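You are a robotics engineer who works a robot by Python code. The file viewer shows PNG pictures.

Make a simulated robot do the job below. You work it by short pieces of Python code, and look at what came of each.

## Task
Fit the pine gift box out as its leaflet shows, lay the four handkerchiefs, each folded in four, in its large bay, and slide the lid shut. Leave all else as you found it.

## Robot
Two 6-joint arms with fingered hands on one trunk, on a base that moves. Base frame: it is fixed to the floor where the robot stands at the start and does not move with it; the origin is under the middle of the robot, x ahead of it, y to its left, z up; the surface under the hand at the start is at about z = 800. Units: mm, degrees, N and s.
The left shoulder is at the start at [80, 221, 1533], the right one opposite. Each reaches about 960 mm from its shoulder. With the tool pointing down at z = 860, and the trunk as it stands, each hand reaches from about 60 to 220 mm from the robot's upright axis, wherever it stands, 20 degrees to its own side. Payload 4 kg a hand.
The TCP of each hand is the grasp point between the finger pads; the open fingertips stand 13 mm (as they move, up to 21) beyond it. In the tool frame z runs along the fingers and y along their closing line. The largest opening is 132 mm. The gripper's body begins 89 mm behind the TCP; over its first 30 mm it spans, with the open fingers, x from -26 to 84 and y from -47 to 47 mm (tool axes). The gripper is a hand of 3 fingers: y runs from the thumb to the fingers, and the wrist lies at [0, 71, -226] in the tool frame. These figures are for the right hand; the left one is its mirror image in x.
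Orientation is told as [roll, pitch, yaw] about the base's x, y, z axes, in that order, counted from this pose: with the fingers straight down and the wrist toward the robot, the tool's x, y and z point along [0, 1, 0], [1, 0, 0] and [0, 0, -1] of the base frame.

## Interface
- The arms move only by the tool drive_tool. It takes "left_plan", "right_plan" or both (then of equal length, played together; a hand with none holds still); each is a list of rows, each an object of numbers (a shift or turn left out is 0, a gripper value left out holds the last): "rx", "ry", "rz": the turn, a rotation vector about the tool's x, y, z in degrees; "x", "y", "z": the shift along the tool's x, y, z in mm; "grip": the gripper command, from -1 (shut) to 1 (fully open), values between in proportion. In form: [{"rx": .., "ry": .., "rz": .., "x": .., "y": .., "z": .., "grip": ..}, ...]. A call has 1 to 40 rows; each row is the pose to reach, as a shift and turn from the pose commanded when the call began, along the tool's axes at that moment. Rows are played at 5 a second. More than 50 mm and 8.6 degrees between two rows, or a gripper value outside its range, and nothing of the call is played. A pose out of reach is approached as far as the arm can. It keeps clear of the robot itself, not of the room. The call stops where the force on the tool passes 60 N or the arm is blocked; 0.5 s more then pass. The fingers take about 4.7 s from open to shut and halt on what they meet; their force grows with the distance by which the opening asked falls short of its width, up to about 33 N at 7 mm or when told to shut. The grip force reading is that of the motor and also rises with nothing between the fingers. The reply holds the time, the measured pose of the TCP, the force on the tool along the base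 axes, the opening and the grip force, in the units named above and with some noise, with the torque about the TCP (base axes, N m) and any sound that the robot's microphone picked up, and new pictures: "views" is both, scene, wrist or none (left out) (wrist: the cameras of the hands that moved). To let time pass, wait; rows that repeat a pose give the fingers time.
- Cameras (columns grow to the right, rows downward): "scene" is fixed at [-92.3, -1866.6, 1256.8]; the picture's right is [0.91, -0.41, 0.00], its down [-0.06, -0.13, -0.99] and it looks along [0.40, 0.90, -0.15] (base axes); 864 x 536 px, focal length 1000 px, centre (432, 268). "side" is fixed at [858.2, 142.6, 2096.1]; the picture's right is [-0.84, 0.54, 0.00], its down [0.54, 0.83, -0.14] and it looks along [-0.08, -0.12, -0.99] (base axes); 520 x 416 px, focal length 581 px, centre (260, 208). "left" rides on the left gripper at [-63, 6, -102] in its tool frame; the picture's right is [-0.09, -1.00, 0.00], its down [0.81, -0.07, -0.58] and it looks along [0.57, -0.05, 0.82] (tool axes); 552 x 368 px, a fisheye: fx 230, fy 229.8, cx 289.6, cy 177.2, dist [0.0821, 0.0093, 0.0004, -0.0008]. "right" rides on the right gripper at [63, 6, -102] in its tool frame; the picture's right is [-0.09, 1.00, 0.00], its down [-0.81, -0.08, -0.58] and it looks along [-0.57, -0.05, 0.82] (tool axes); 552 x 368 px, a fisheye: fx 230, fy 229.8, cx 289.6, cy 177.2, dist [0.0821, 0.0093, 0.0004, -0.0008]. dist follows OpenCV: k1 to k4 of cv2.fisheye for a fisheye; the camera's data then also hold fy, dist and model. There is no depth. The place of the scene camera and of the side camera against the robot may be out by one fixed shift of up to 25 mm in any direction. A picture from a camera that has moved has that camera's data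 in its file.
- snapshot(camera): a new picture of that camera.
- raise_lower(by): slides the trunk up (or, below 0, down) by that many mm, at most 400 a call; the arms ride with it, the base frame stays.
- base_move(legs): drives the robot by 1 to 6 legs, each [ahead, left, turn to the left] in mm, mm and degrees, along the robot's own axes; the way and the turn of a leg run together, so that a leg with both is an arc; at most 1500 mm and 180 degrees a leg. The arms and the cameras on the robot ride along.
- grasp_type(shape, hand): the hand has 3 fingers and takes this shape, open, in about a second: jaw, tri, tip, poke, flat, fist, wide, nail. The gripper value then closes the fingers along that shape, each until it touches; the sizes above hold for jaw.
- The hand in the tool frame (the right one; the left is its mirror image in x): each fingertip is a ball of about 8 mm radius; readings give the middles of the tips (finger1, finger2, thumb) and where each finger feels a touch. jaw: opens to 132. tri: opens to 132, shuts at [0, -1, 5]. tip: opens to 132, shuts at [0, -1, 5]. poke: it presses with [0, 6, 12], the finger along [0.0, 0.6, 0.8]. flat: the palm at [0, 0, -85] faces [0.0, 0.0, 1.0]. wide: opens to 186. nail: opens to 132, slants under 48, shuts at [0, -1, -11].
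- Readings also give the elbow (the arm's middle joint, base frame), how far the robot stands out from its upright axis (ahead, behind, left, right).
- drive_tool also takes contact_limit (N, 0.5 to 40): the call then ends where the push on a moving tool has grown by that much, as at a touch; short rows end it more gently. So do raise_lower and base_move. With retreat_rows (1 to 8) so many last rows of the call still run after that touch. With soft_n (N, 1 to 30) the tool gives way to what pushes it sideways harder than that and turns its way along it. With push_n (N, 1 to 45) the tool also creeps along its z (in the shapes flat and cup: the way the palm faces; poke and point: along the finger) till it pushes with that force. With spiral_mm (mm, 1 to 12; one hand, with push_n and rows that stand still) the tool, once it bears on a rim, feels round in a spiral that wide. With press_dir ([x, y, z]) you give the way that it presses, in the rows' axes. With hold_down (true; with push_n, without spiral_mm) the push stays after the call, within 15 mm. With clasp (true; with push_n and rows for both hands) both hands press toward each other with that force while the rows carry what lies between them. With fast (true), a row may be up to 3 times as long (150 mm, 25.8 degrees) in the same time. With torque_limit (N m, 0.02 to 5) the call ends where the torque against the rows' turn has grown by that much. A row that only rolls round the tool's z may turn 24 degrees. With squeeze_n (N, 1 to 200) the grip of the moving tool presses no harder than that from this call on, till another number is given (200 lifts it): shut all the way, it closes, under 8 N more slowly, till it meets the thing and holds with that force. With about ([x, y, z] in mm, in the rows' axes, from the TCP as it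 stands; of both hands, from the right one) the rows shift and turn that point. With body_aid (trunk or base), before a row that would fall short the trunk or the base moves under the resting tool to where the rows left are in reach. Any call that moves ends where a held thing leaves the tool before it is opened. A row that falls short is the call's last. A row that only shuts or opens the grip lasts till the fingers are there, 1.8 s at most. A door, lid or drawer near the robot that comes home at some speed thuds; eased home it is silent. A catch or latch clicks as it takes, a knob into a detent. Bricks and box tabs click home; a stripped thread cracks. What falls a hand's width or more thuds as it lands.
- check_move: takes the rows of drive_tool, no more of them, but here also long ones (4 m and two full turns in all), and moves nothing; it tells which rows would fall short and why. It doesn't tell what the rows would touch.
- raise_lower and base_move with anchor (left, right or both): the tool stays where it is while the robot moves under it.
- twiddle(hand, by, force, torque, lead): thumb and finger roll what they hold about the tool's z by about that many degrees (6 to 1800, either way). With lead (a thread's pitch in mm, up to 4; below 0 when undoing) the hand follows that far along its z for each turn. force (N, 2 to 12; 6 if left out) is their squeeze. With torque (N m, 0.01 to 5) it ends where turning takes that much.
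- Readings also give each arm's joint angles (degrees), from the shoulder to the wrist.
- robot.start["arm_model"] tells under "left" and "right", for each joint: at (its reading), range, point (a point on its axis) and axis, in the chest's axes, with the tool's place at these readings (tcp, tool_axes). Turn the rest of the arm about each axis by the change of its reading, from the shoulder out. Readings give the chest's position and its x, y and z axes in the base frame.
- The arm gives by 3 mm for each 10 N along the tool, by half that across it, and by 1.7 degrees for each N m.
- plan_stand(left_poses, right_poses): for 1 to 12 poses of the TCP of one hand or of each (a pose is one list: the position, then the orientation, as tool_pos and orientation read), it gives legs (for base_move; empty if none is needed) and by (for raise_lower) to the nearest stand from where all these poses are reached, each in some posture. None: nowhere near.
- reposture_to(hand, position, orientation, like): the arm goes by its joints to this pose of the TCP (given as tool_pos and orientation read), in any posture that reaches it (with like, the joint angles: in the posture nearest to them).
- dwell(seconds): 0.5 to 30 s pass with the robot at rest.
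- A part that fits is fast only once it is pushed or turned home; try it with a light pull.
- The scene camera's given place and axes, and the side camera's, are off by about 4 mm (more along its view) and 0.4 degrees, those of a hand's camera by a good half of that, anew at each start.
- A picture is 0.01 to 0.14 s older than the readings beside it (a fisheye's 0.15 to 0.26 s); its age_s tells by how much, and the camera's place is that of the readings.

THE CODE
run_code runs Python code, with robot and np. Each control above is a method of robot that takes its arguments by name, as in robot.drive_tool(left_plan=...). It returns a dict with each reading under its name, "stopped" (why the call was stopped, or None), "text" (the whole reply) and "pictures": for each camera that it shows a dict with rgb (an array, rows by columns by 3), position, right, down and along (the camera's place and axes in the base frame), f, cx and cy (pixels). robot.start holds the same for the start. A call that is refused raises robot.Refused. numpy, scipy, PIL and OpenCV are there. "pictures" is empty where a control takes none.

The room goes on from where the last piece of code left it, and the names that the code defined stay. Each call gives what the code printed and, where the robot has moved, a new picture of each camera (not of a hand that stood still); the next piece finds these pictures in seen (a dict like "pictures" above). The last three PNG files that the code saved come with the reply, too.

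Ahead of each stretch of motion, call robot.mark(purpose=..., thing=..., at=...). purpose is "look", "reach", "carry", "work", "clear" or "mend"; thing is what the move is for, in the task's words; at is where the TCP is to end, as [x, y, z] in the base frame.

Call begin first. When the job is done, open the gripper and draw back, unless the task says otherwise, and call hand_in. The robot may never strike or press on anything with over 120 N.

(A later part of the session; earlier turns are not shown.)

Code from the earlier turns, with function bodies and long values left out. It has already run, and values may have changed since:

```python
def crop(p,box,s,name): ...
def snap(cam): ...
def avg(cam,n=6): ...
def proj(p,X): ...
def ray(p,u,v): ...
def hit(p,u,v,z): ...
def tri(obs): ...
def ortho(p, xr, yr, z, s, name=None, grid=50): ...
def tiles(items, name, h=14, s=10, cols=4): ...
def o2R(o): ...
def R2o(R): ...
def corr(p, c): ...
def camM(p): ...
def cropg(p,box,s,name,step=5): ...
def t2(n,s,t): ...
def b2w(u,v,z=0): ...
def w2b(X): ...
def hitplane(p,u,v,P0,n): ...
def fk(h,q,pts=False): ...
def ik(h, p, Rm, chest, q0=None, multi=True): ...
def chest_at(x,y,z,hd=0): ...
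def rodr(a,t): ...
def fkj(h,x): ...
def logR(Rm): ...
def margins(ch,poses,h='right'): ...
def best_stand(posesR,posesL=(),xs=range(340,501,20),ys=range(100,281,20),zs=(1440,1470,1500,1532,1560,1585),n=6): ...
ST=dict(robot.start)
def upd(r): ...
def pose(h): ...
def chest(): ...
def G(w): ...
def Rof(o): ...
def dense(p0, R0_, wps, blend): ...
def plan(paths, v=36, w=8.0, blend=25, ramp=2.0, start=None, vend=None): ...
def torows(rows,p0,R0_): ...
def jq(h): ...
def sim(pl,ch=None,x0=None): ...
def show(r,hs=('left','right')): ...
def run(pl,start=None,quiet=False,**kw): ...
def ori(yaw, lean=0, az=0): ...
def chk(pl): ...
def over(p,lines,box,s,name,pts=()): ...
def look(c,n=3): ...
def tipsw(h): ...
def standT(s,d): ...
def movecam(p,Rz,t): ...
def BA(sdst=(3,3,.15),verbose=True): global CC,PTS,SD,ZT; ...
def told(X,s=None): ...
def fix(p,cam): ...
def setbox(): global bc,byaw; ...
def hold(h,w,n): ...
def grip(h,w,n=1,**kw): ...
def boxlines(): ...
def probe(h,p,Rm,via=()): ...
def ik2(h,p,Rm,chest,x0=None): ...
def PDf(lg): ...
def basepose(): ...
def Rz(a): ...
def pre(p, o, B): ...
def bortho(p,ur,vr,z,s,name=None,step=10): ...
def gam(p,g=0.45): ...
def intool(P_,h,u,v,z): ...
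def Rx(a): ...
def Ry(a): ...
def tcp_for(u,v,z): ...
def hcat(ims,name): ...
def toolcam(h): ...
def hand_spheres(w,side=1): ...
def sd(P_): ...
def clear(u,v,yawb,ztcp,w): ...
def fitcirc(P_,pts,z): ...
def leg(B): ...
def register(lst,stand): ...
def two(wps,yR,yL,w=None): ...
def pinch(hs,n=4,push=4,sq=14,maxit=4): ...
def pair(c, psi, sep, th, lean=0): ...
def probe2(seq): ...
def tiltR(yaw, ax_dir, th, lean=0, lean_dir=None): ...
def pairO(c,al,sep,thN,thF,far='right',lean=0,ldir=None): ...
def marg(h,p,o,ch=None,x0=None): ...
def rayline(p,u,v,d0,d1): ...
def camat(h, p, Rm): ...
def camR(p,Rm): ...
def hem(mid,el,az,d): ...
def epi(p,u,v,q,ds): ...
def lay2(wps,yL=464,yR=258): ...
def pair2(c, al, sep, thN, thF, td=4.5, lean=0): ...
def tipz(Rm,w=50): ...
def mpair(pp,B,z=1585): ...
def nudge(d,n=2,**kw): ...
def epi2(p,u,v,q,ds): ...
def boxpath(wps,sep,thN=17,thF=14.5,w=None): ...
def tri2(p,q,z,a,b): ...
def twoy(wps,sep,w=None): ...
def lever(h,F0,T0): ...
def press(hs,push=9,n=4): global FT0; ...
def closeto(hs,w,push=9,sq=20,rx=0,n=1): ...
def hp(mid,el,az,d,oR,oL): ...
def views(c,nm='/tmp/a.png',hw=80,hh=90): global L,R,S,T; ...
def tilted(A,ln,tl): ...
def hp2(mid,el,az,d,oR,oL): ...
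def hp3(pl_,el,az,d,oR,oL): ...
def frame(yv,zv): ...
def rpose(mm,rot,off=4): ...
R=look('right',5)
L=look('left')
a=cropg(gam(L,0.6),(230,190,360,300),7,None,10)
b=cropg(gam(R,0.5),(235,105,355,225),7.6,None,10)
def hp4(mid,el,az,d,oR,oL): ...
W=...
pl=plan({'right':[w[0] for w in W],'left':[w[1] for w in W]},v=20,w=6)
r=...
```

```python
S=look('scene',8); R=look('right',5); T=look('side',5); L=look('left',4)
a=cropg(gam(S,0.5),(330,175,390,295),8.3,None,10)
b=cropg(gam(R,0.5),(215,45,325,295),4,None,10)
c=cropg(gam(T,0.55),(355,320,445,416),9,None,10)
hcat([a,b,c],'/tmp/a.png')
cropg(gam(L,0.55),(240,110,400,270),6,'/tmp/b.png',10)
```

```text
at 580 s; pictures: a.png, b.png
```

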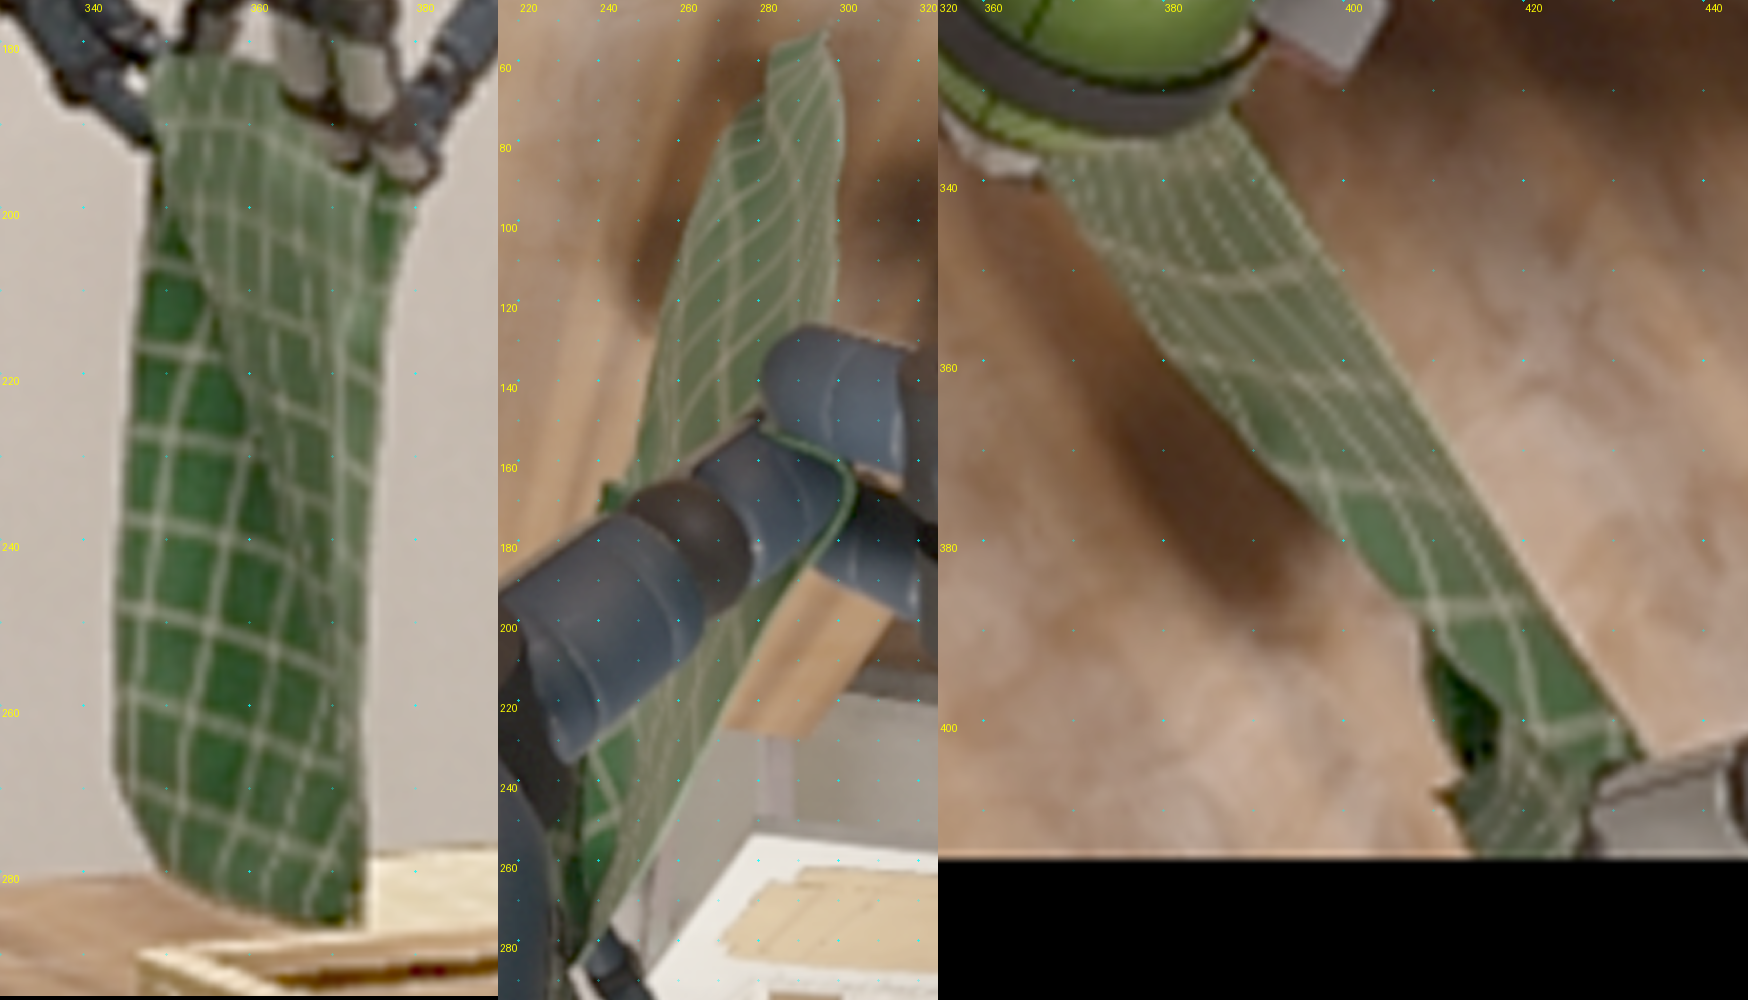

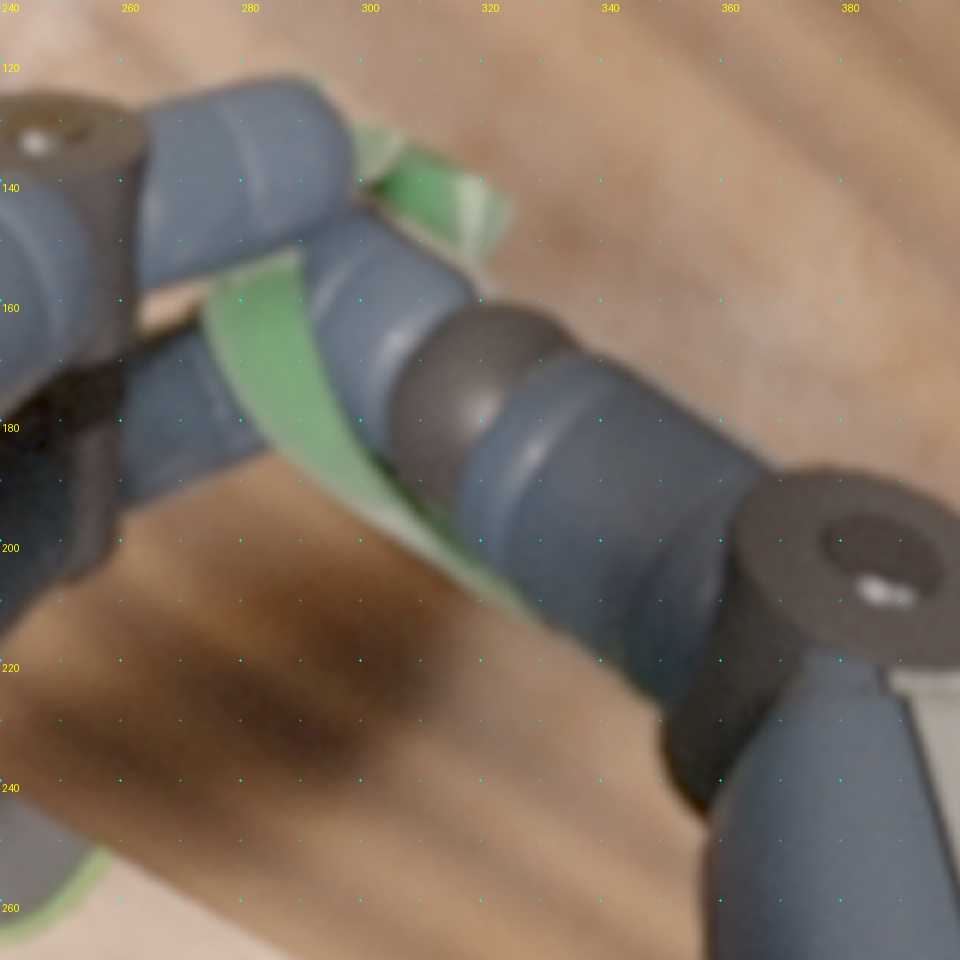

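```python
print('NR?',tri([(T,410,407.5),(R,242,165)]),tri([(T,410,407.5),(L,326,143)]),tri([(R,242,165),(L,326,143)]))
print('NL',tri([(S,373.5,285.5),(R,297,53)]),tri([(S,373.5,285.5),(R,283,57)]))
for z in (850,870,890,920,1000,1050): print(z,hit(T,410,407.5,z),hit(R,242,165,z),hit(L,326,143,z))
```

```text
NR? (array([714.65, 492.47, 891.65]), [array([ 0.5, -0.3]), array([-0.6, -0.2])]) (array([ 731.7 ,  461.08, 1004.62]), [array([-1.2,  1.9]), array([-1.1,  4.3])]) (array([728.69, 448.91, 936.96]), [array([-8.4, -0.8]), array([-5.2,  9. ])])
NL (array([689.18, 282.88, 876.89]), [array([-0.7, -0.2]), array([-0.9, -0.9])]) (array([699.63, 297.4 , 872.96]), [array([1.3, 0.3]), array([1.8, 1.6])])
850 [711.41 504.46 850.  ] [710.85 535.09 850.  ] [748.65 434.47 850.  ]
870 [713.55 498.65 870.  ] [712.09 514.73 870.  ] [746.95 438.11 870.  ]
890 [715.68 492.83 890.  ] [713.34 494.37 890.  ] [745.24 441.75 890.  ]
920 [718.89 484.12 920.  ] [715.2  463.84 920.  ] [742.69 447.21 920.  ]
1000 [ 727.43  460.87 1000.  ] [ 720.16  382.41 1000.  ] [ 735.89  461.77 1000.  ]
1050 [ 732.77  446.34 1050.  ] [ 723.27  331.52 1050.  ] [ 731.63  470.87 1050.  ]
at 580 s; pictures: none, as the robot has not moved
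```

```python
def lay3(wps,yL,yR,w=None,dxL=0):
    return {'left':[((x+dxL,yL,z+dz),ori(yl,ll,yl-90),w) for x,z,dz,yl,ll,yr,lr in wps],'right':[((x,yR,z),ori(yr,lr,yr+270),w) for x,z,dz,yl,ll,yr,lr in wps]}
robot.mark(purpose='work',thing='green handkerchief',at=[772,265,910])
pl=plan(lay3([(662,1045,-3,119,17,-153,20),(642,1018,-6,118,15,-152,24),(655,990,-6,118,16,-152,24),(708,945,-6,120,18,-154,20),(772,908,-5,123,20,-158,15)],476,265),v=[22,9,10,14,14],w=5)
if chk(pl):
    r=run(pl); r=upd(robot.dwell(seconds=0.5)); print(ST['left_fingertips'],ST['right_fingertips'])
    views([705,370,860],hw=70,hh=60)
```

```text
left 23 rows; margins [14, 13, 12, 11, 11, 11, 10, 11, 11, 11, 11, 12, 13, 13, 14, 15, 15, 16, 16, 16, 17, 17, 17] end [-36.   2.  78.  -2. -36. 153.] max dj 3
right 23 rows; margins [15, 13, 11, 10, 10, 9, 9, 9, 9, 10, 10, 11, 12, 13, 15, 16, 17, 19, 21, 23, 24, 26, 26] end [ 14.   1.  81.  39. -60. 136.] max dj 3
every row is in reach
t 585.2 stopped: None
  left [771.7, 475.9, 902.7] [-19.8, -0.1, 122.8] F [0.0, -2.7, 1.3] T [0.13, 0.04, 0.02] w 0.0 gf 18.2
  right [773.3, 264.5, 908.7] [-14.7, 0.3, -157.8] F [0.4, 2.6, -0.3] T [-0.08, 0.05, 0.03] w 0.0 gf 17.7
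   | left joints allow a turn about the tool's z of: [340.0, -10.0]
   | right joints allow a turn about the tool's z of: [20.0, -110.0]
[[-12.5, 3.6, 4.5], [11.6, 5.9, 6.3], [0.1, -2.9, 4.0]] [[11.9, 1.7, 6.1], [-12.0, 4.4, 6.2], [0.0, -4.5, 4.3]]
at 586 s; pictures: scene, right, left, side, a.png, b.png
```

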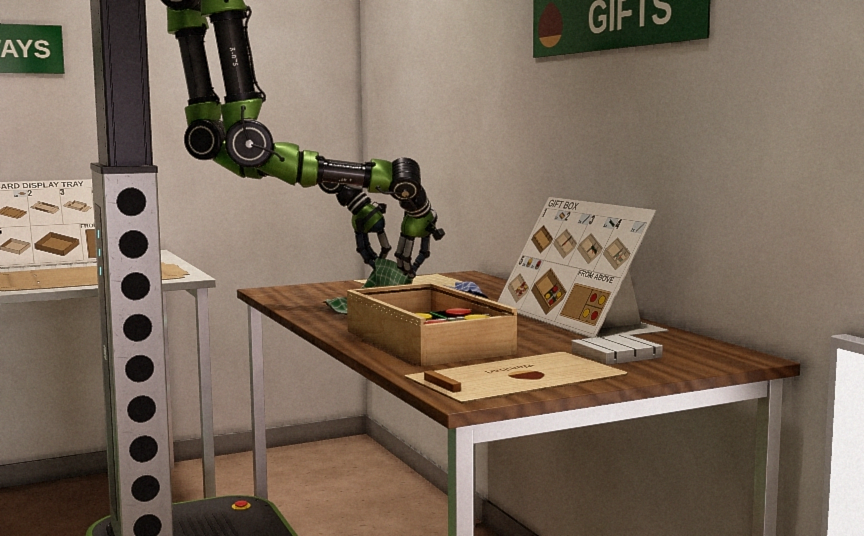

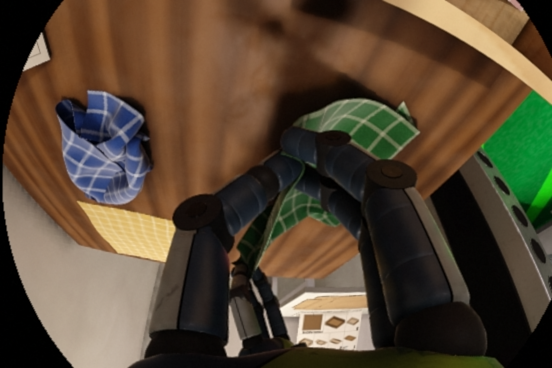

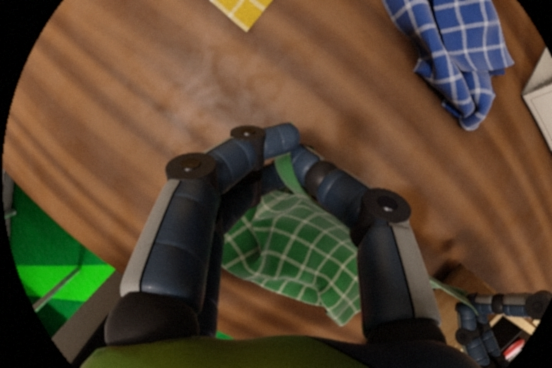

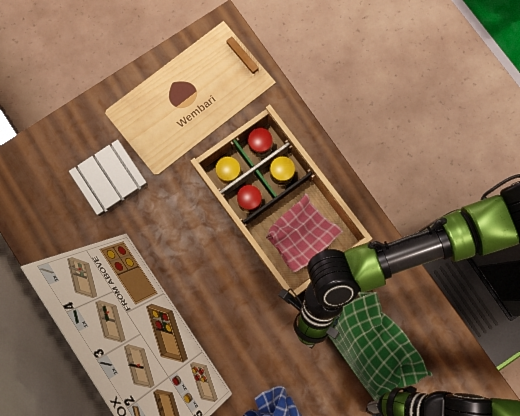

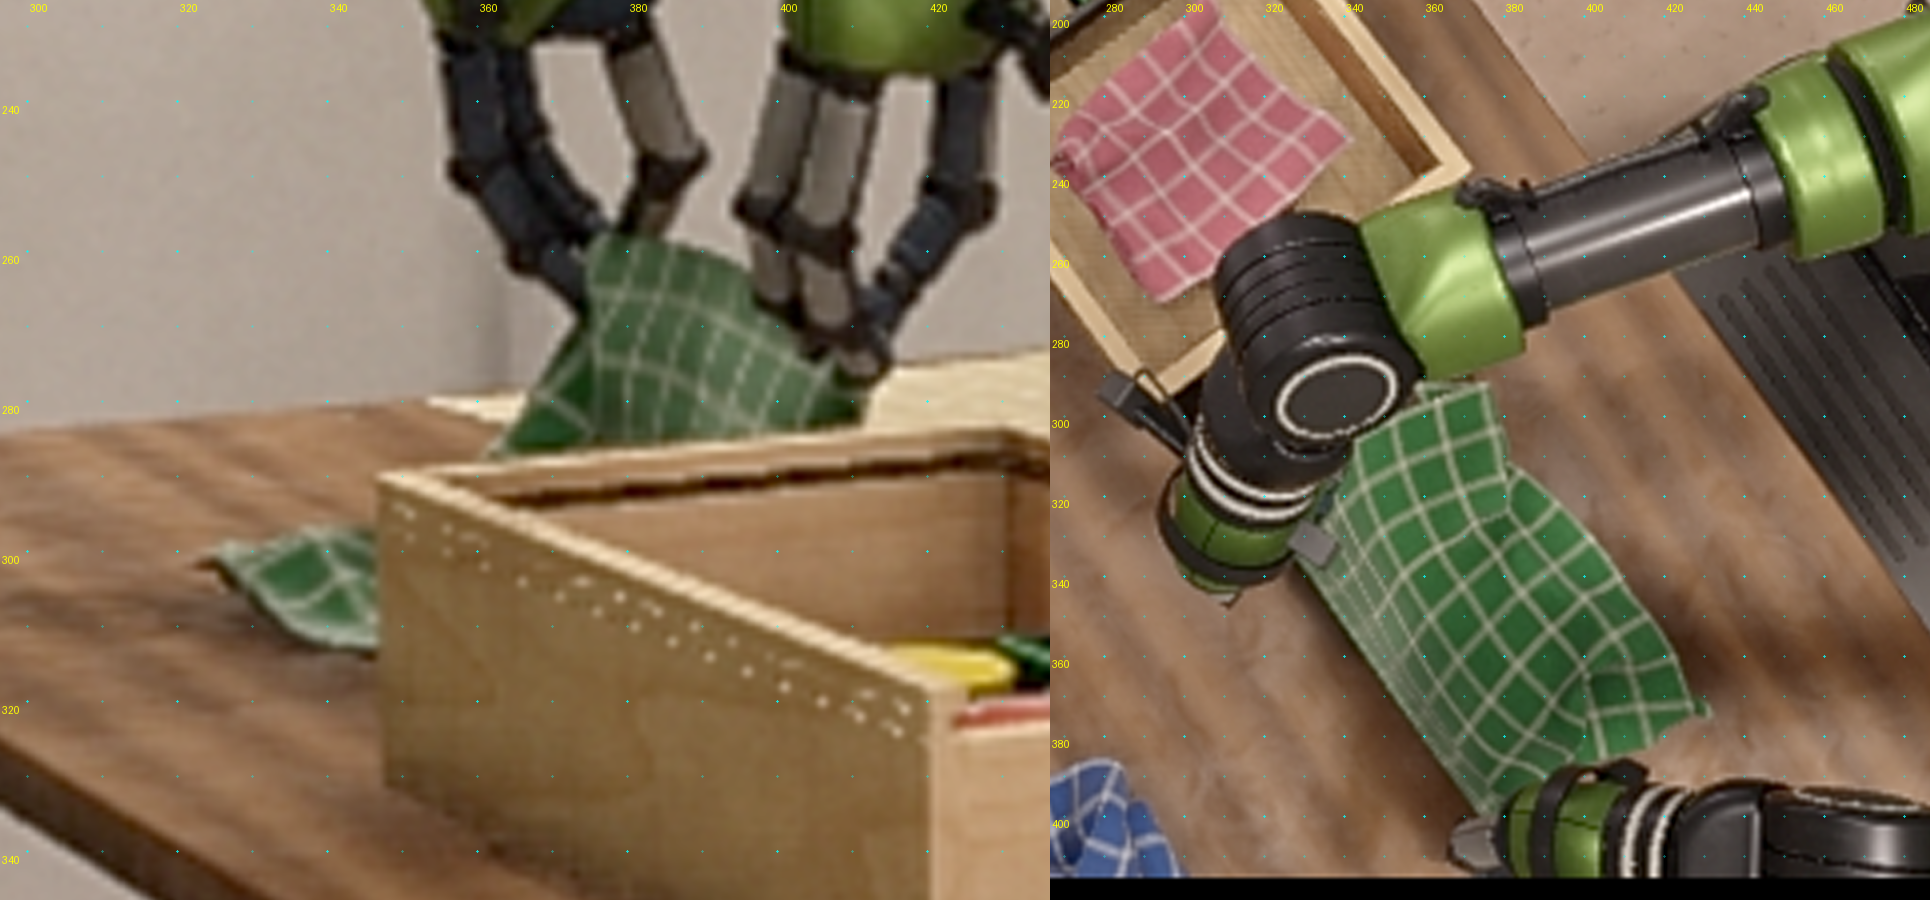

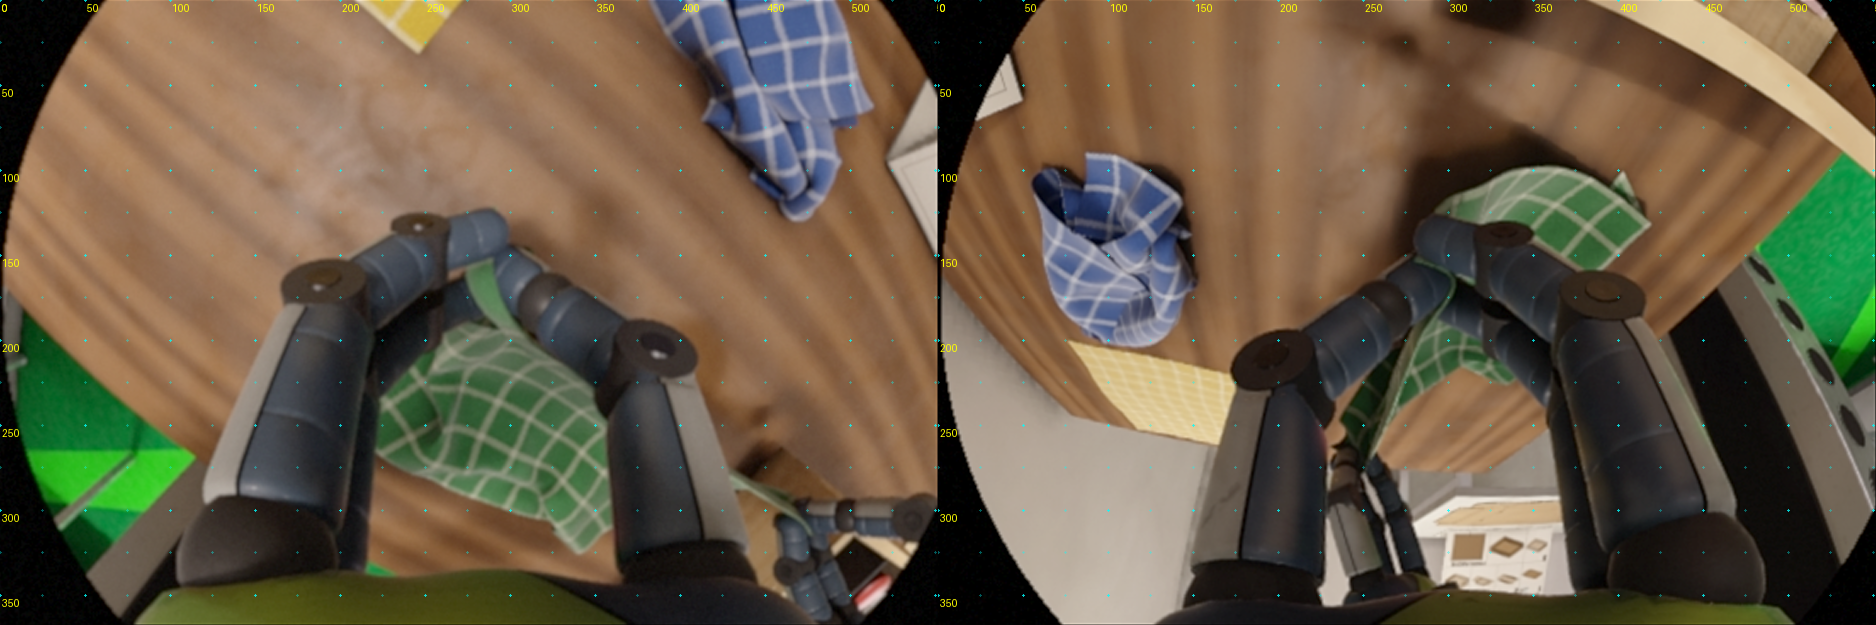

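```python
T=look('side',8); L=look('left',5); R=look('right',5)
a=ortho(gam(T,0.7),(600,800),(230,520),805,3.2,'/tmp/a.png',20)
b=cropg(gam(T,0.6),(340,280,400,340),14,None,5); c=cropg(gam(R,0.6),(340,80,440,170),9,None,10)
hcat([b,c],'/tmp/b.png')
cropg(gam(L,0.6),(210,170,380,340),6,'/tmp/c.png',10)
```

```text
at 586 s; pictures: a.png, b.png, c.png
```

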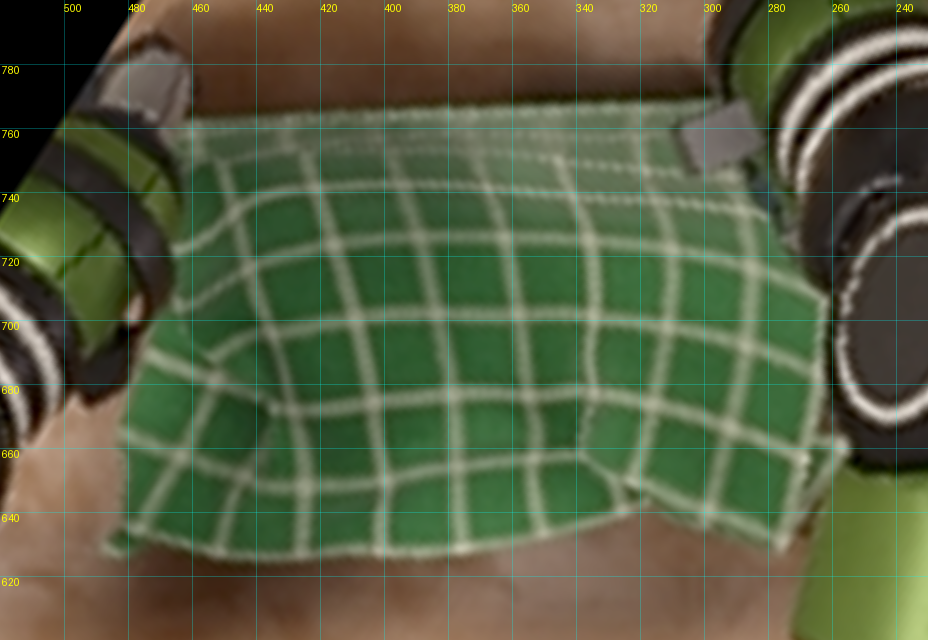

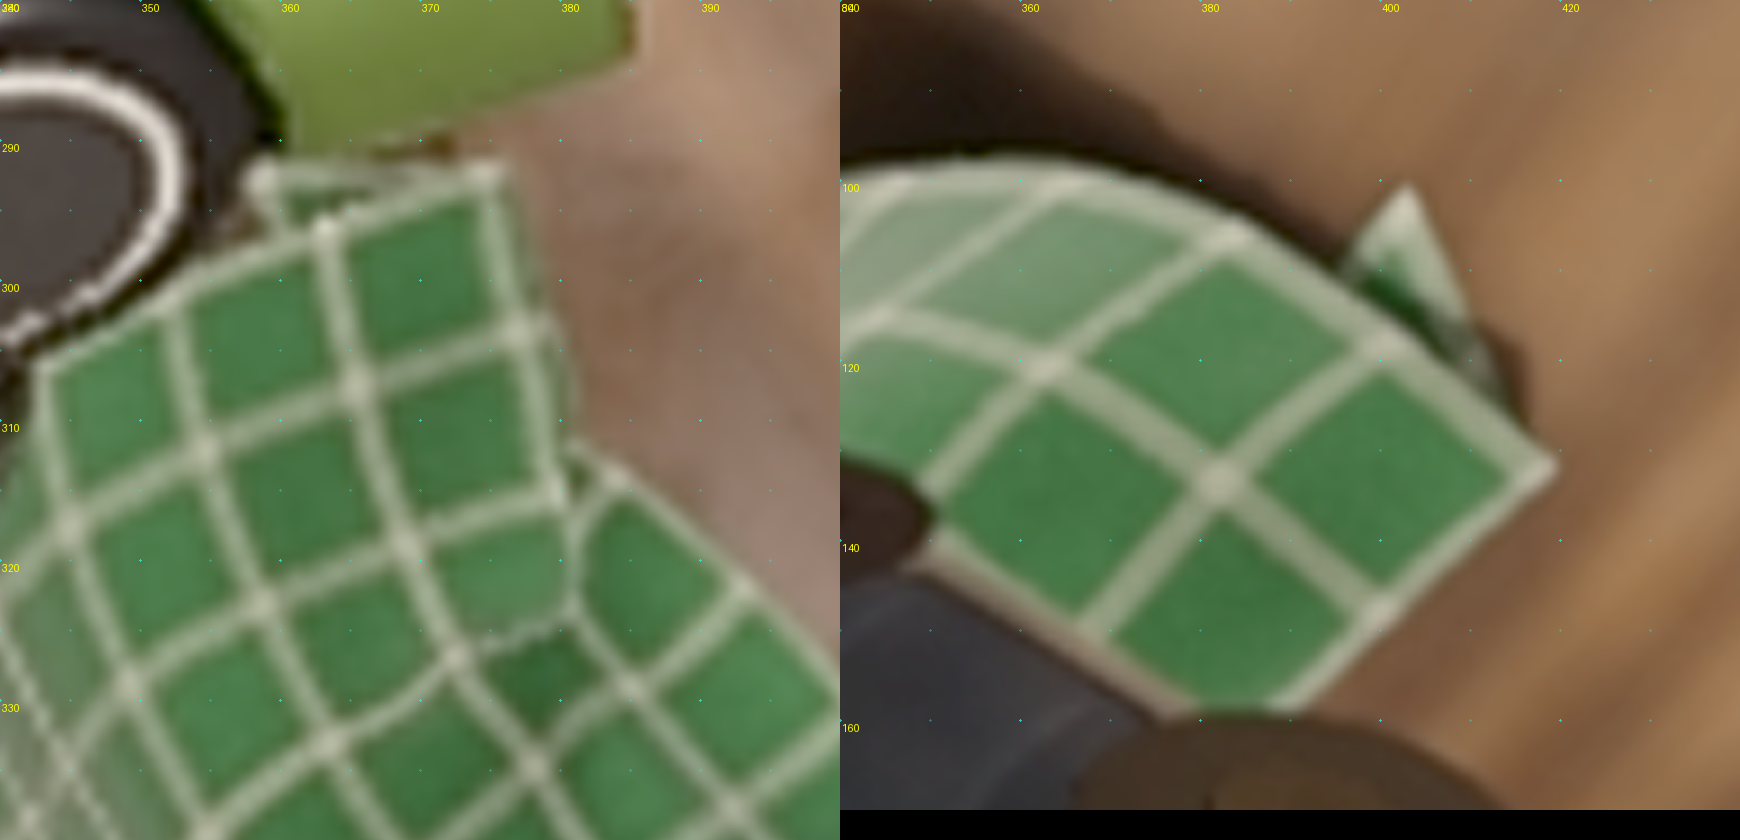

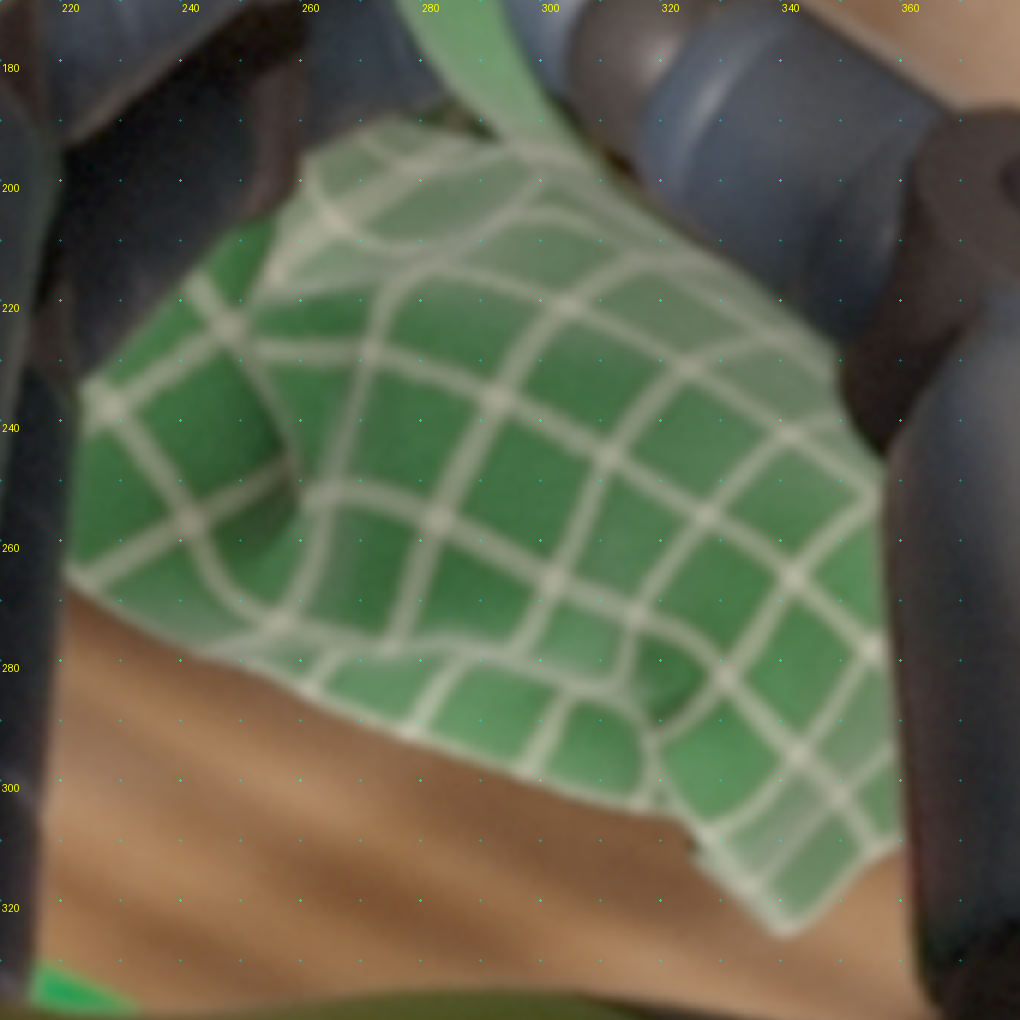

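```python
pl=plan(lay3([(838,902,-4,124,22,-158,15)],476,265),v=12,w=5)
if chk(pl):
    r=run(pl); r=upd(robot.dwell(seconds=0.5)); print(ST['left_fingertips'],ST['right_fingertips'])
    T=look('side',6); L=look('left',3); R=look('right',3)
    a=ortho(gam(T,0.7),(640,860),(230,520),805,3.2,'/tmp/a.png',20)
    hcat([cropg(gam(L,0.6),(200,160,400,350),4.5,None,10),cropg(gam(R,0.6),(270,60,460,250),4.5,None,10)],'/tmp/b.png')
```

```text
left 8 rows; margins [18, 18, 19, 20, 20, 21, 21, 21] end [-32.  11.  66.  -1. -32. 149.] max dj 2
right 8 rows; margins [26, 28, 30, 32, 34, 34, 35, 35] end [ 12.  12.  67.  39. -56. 135.] max dj 3
every row is in reach
t 587.8 stopped: None
  left [837.5, 476.6, 898.1] [-22.2, -0.2, 124.4] F [-0.2, -3.0, 1.5] T [0.17, 0.05, 0.03] w 0.0 gf 18.0
  right [837.5, 264.5, 901.8] [-15.1, 0.0, -157.8] F [0.7, 1.9, -0.9] T [0.08, 0.1, 0.05] w 0.0 gf 17.8
   | left joints allow a turn about the tool's z of: [130.0, -10.0]
   | right joints allow a turn about the tool's z of: [20.0, -90.0]
[[-12.5, 3.6, 4.5], [11.6, 5.9, 6.3], [0.1, -2.9, 4.0]] [[11.9, 1.7, 6.1], [-12.0, 4.4, 6.2], [0.0, -4.5, 4.3]]
at 588 s; pictures: scene, right, left, side, a.png, b.png
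```

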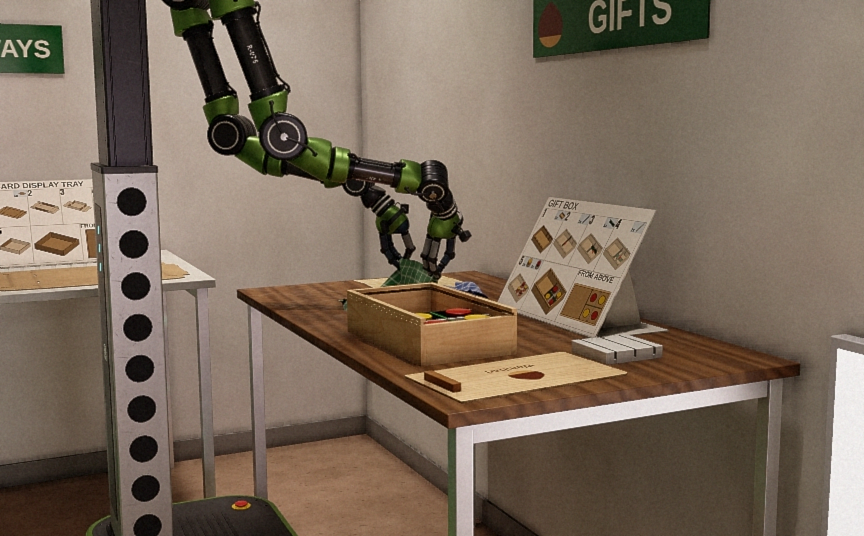

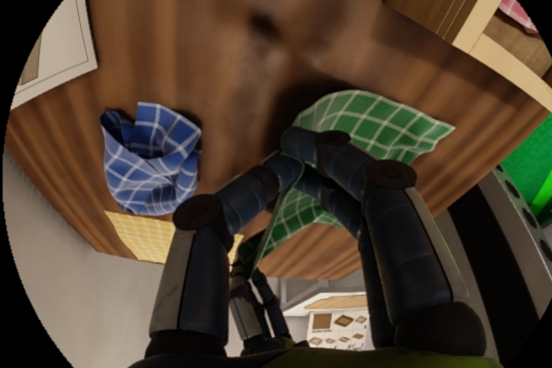

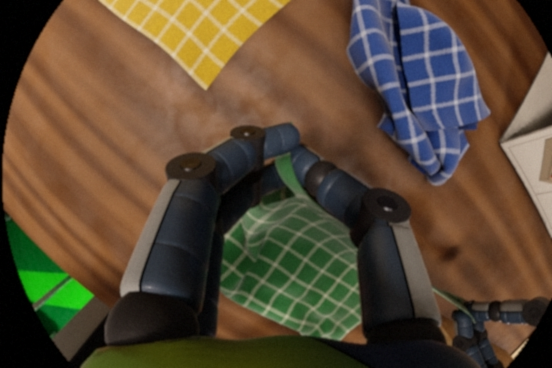

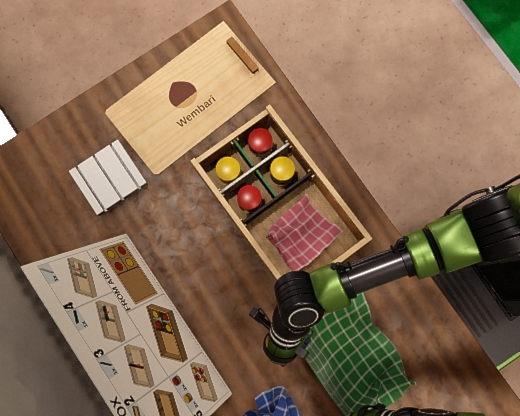

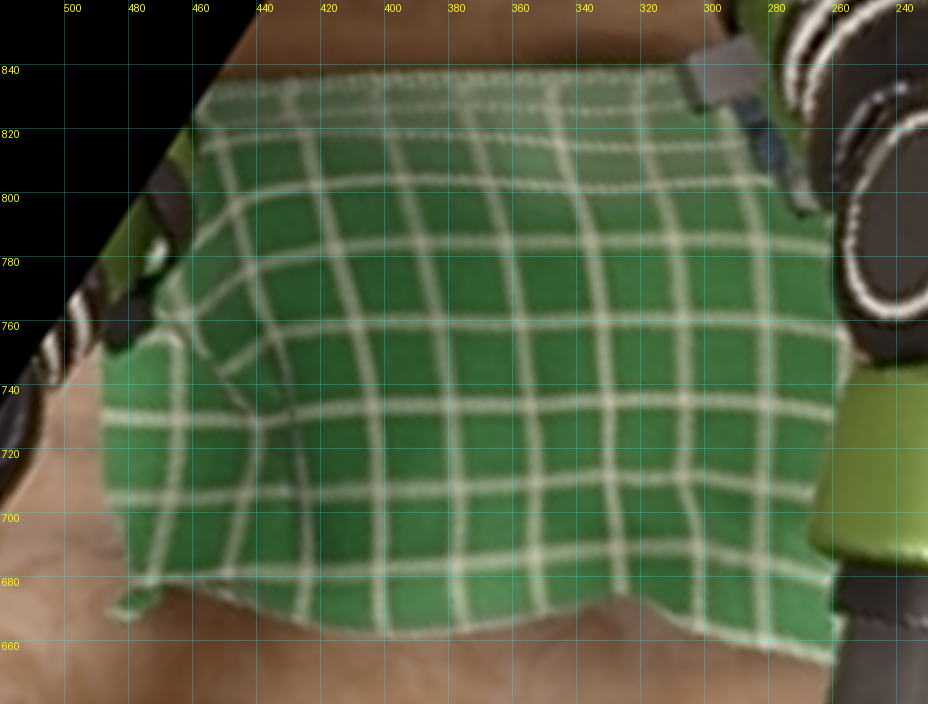

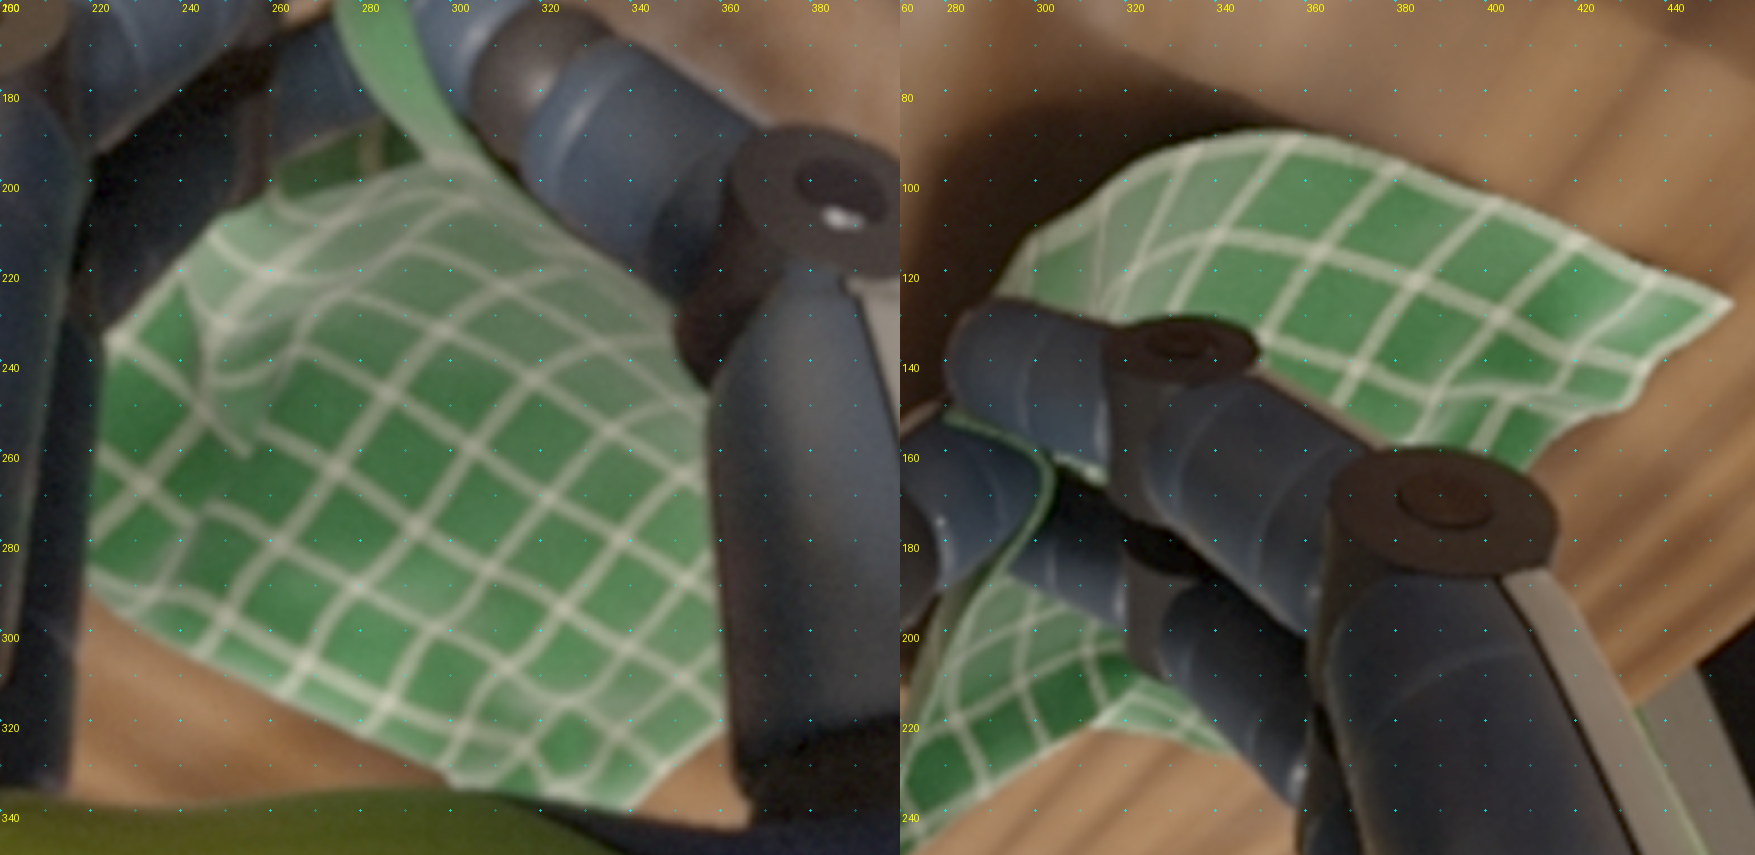

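```python
def lay4(wps,yL,yR,w=None):
    # x,z, left(yaw,lean,az), right(yaw,lean,az)
    return {'left':[((x,yL,z-2),ori(*ol),w) for x,z,ol,orr in wps],'right':[((x,yR,z),ori(*orr),w) for x,z,ol,orr in wps]}
pl=plan(lay4([(864,901,(124,22,34),(-158,15,112)),(822,900,(123,22,28),(-158,14,90)),(770,880,(121,22,20),(-158,15,60))],476,265),v=[10,14,14],w=5,blend=10)
pl2=plan(lay4([(728,850,(119,22,12),(-158,16,45)),(700,826,(117,22,8),(-158,18,35))],476,265),v=[12,10],w=5,start={h:pl[h][-1][:2] for h in pl})
print([marg(h,*pl2[h][-1][:2]) for h in pl2])
if chk(pl):
    r=run(pl); print(ST['left_fingertips'],ST['right_fingertips'])
    T=look('side',6); L=look('left',3); R=look('right',3)
    a=ortho(gam(T,0.7),(640,860),(230,520),805,3.2,'/tmp/a.png',20)
    hcat([ortho(gam(L,0.7),(640,860),(230,520),803,2.8,None,20),ortho(gam(R,0.7),(640,860),(230,520),803,2.8,None,20)],'/tmp/b.png')
```

```text
[26, 9]
left 11 rows; margins [21, 22, 23, 24, 24, 23, 23, 23, 23, 23, 23] end [-36.   0.  74.   3. -26. 147.] max dj 3
right 11 rows; margins [35, 35, 35, 37, 35, 31, 28, 25, 22, 20, 20] end [ 16.  -5.  80.  52. -46. 118.] max dj 4
every row is in reach
t 591.0 stopped: None
  left [770.5, 476.2, 878.2] [-21.7, 4.3, 120.0] F [0.5, -3.6, 0.5] T [0.25, 0.09, 0.06] w 0.0 gf 17.9
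  right [770.4, 265.5, 880.0] [-9.3, 11.5, -159.0] F [0.1, 1.6, -0.5] T [0.15, 0.0, 0.03] w 0.0 gf 18.3
   | left joints allow a turn about the tool's z of: [330.0, 0.0]
   | right joints allow a turn about the tool's z of: [30.0, -320.0]
[[-12.5, 3.6, 4.5], [11.6, 5.9, 6.3], [0.1, -2.9, 4.0]] [[11.9, 1.7, 6.1], [-12.0, 4.4, 6.2], [0.0, -4.5, 4.3]]
at 591 s; pictures: scene, right, left, side, a.png, b.png
```

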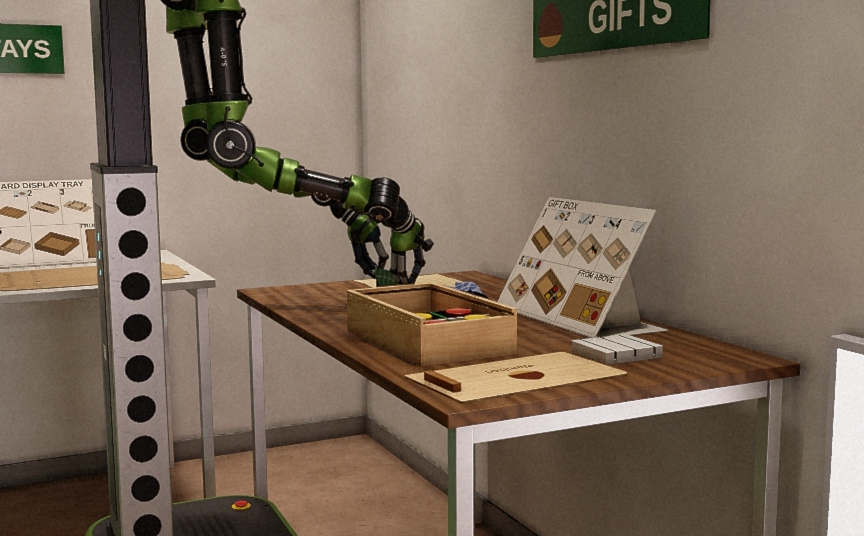

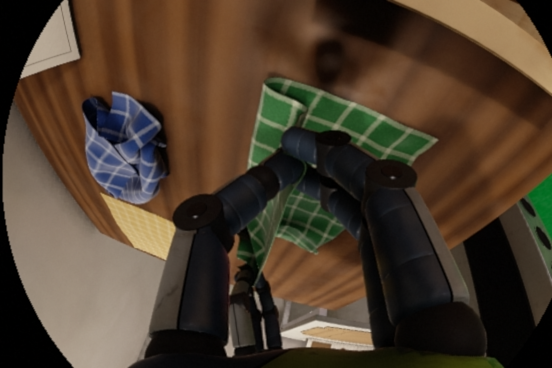

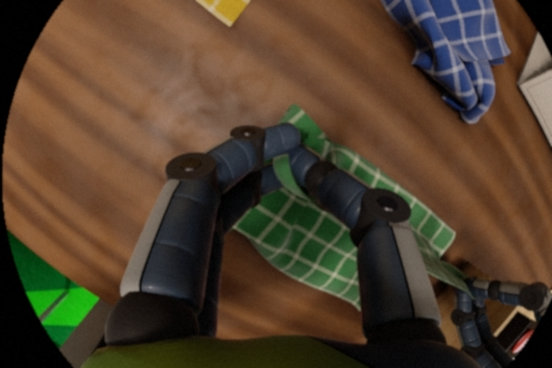

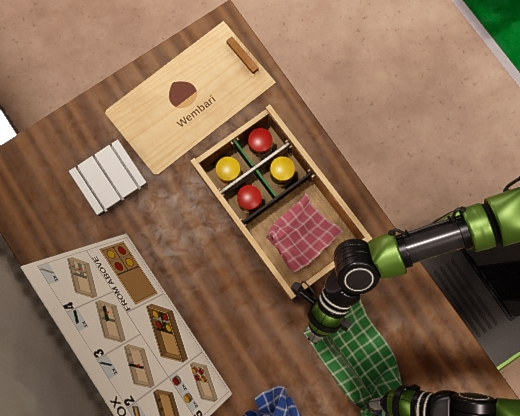

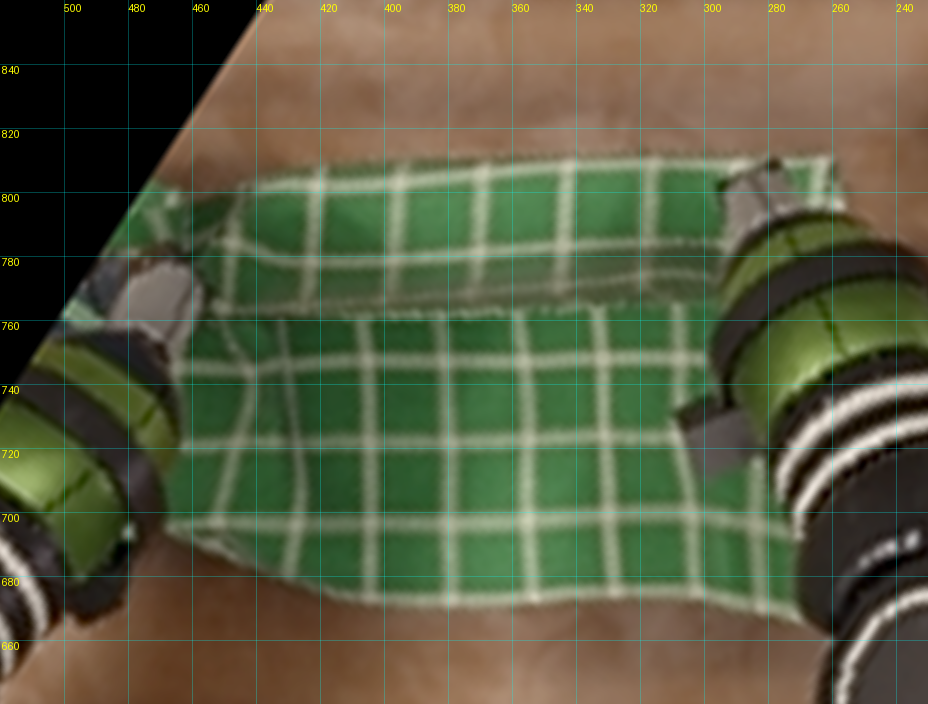

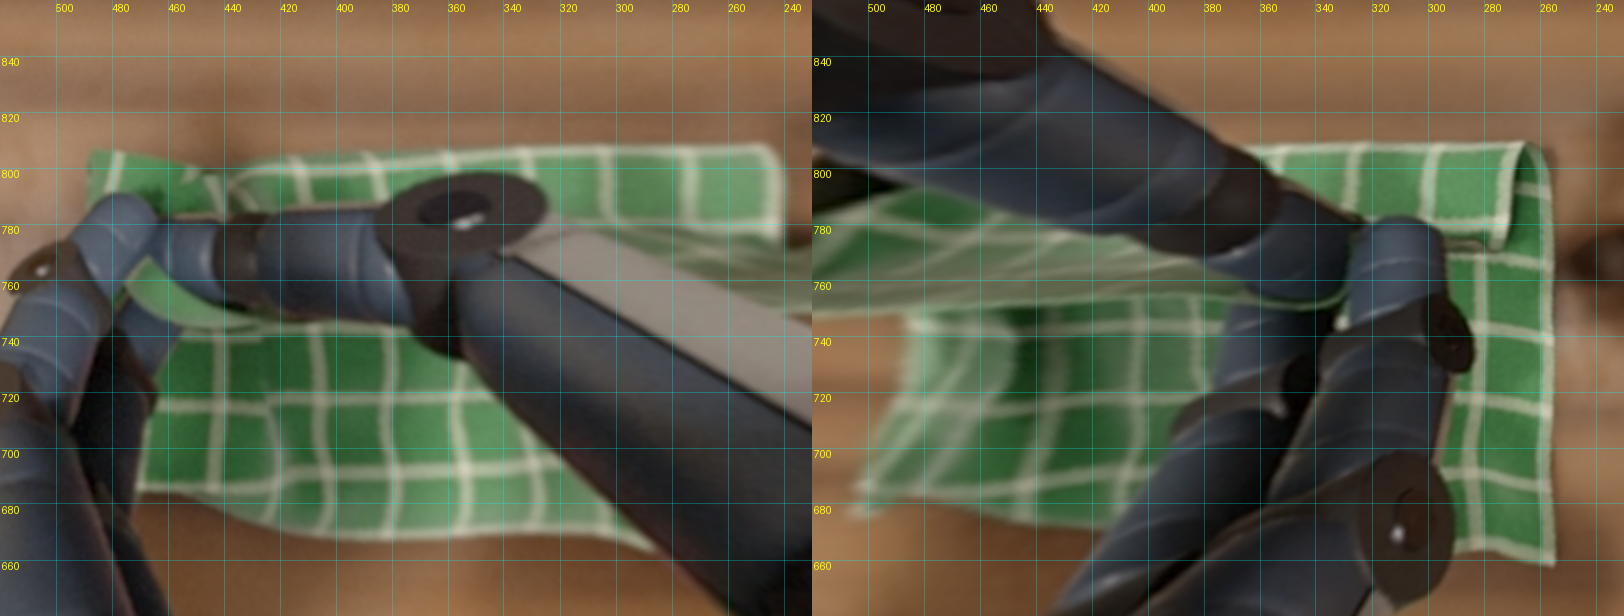

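```python
pl=plan({'left':[((728,477,850),ori(119,22,12),None),((698,477,828),ori(117,22,8),None)],
         'right':[((722,267,850),ori(-158,15,55),None),((685,268,825),ori(-158,16,50),None)]},v=[13,10],w=5)
if chk(pl):
    r=run(pl); print(ST['left_fingertips'],ST['right_fingertips'])
    T=look('side',4); L=look('left',3); R=look('right',3)
    hcat([ortho(gam(L,0.7),(620,840),(230,520),806,2.8,None,20),ortho(gam(R,0.7),(620,840),(230,520),806,2.8,None,20)],'/tmp/b.png')
    a=ortho(gam(T,0.7),(620,840),(230,520),808,3.2,'/tmp/a.png',20)
```

```text
left 11 rows; margins [24, 24, 25, 25, 26, 26, 26, 27, 26, 26, 26] end [-41.  -6.  71.   9. -14. 143.] max dj 2
right 11 rows; margins [19, 18, 17, 15, 14, 13, 12, 11, 10, 9, 9] end [ 20. -14.  77.  66. -42.  97.] max dj 3
every row is in reach
t 593.5 stopped: None
  left [697.7, 477.4, 827.7] [-21.0, 6.8, 115.8] F [0.8, -2.6, 0.4] T [0.17, 0.15, 0.05] w 0.0 gf 17.8
  right [685.3, 268.5, 825.0] [-7.8, 14.2, -159.0] F [0.1, 0.3, -0.7] T [0.24, -0.05, 0.07] w 0.0 gf 17.7
   | left joints allow a turn about the tool's z of: [0.0, 0.0]
   | right joints allow a turn about the tool's z of: [20.0, -300.0]
[[-12.5, 3.6, 4.5], [12.0, 5.5, 5.8], [0.1, -2.9, 4.0]] [[11.9, 1.7, 6.1], [-12.0, 4.4, 6.2], [0.0, -4.5, 4.3]]
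at 594 s; pictures: scene, right, left, side, b.png, a.png
```

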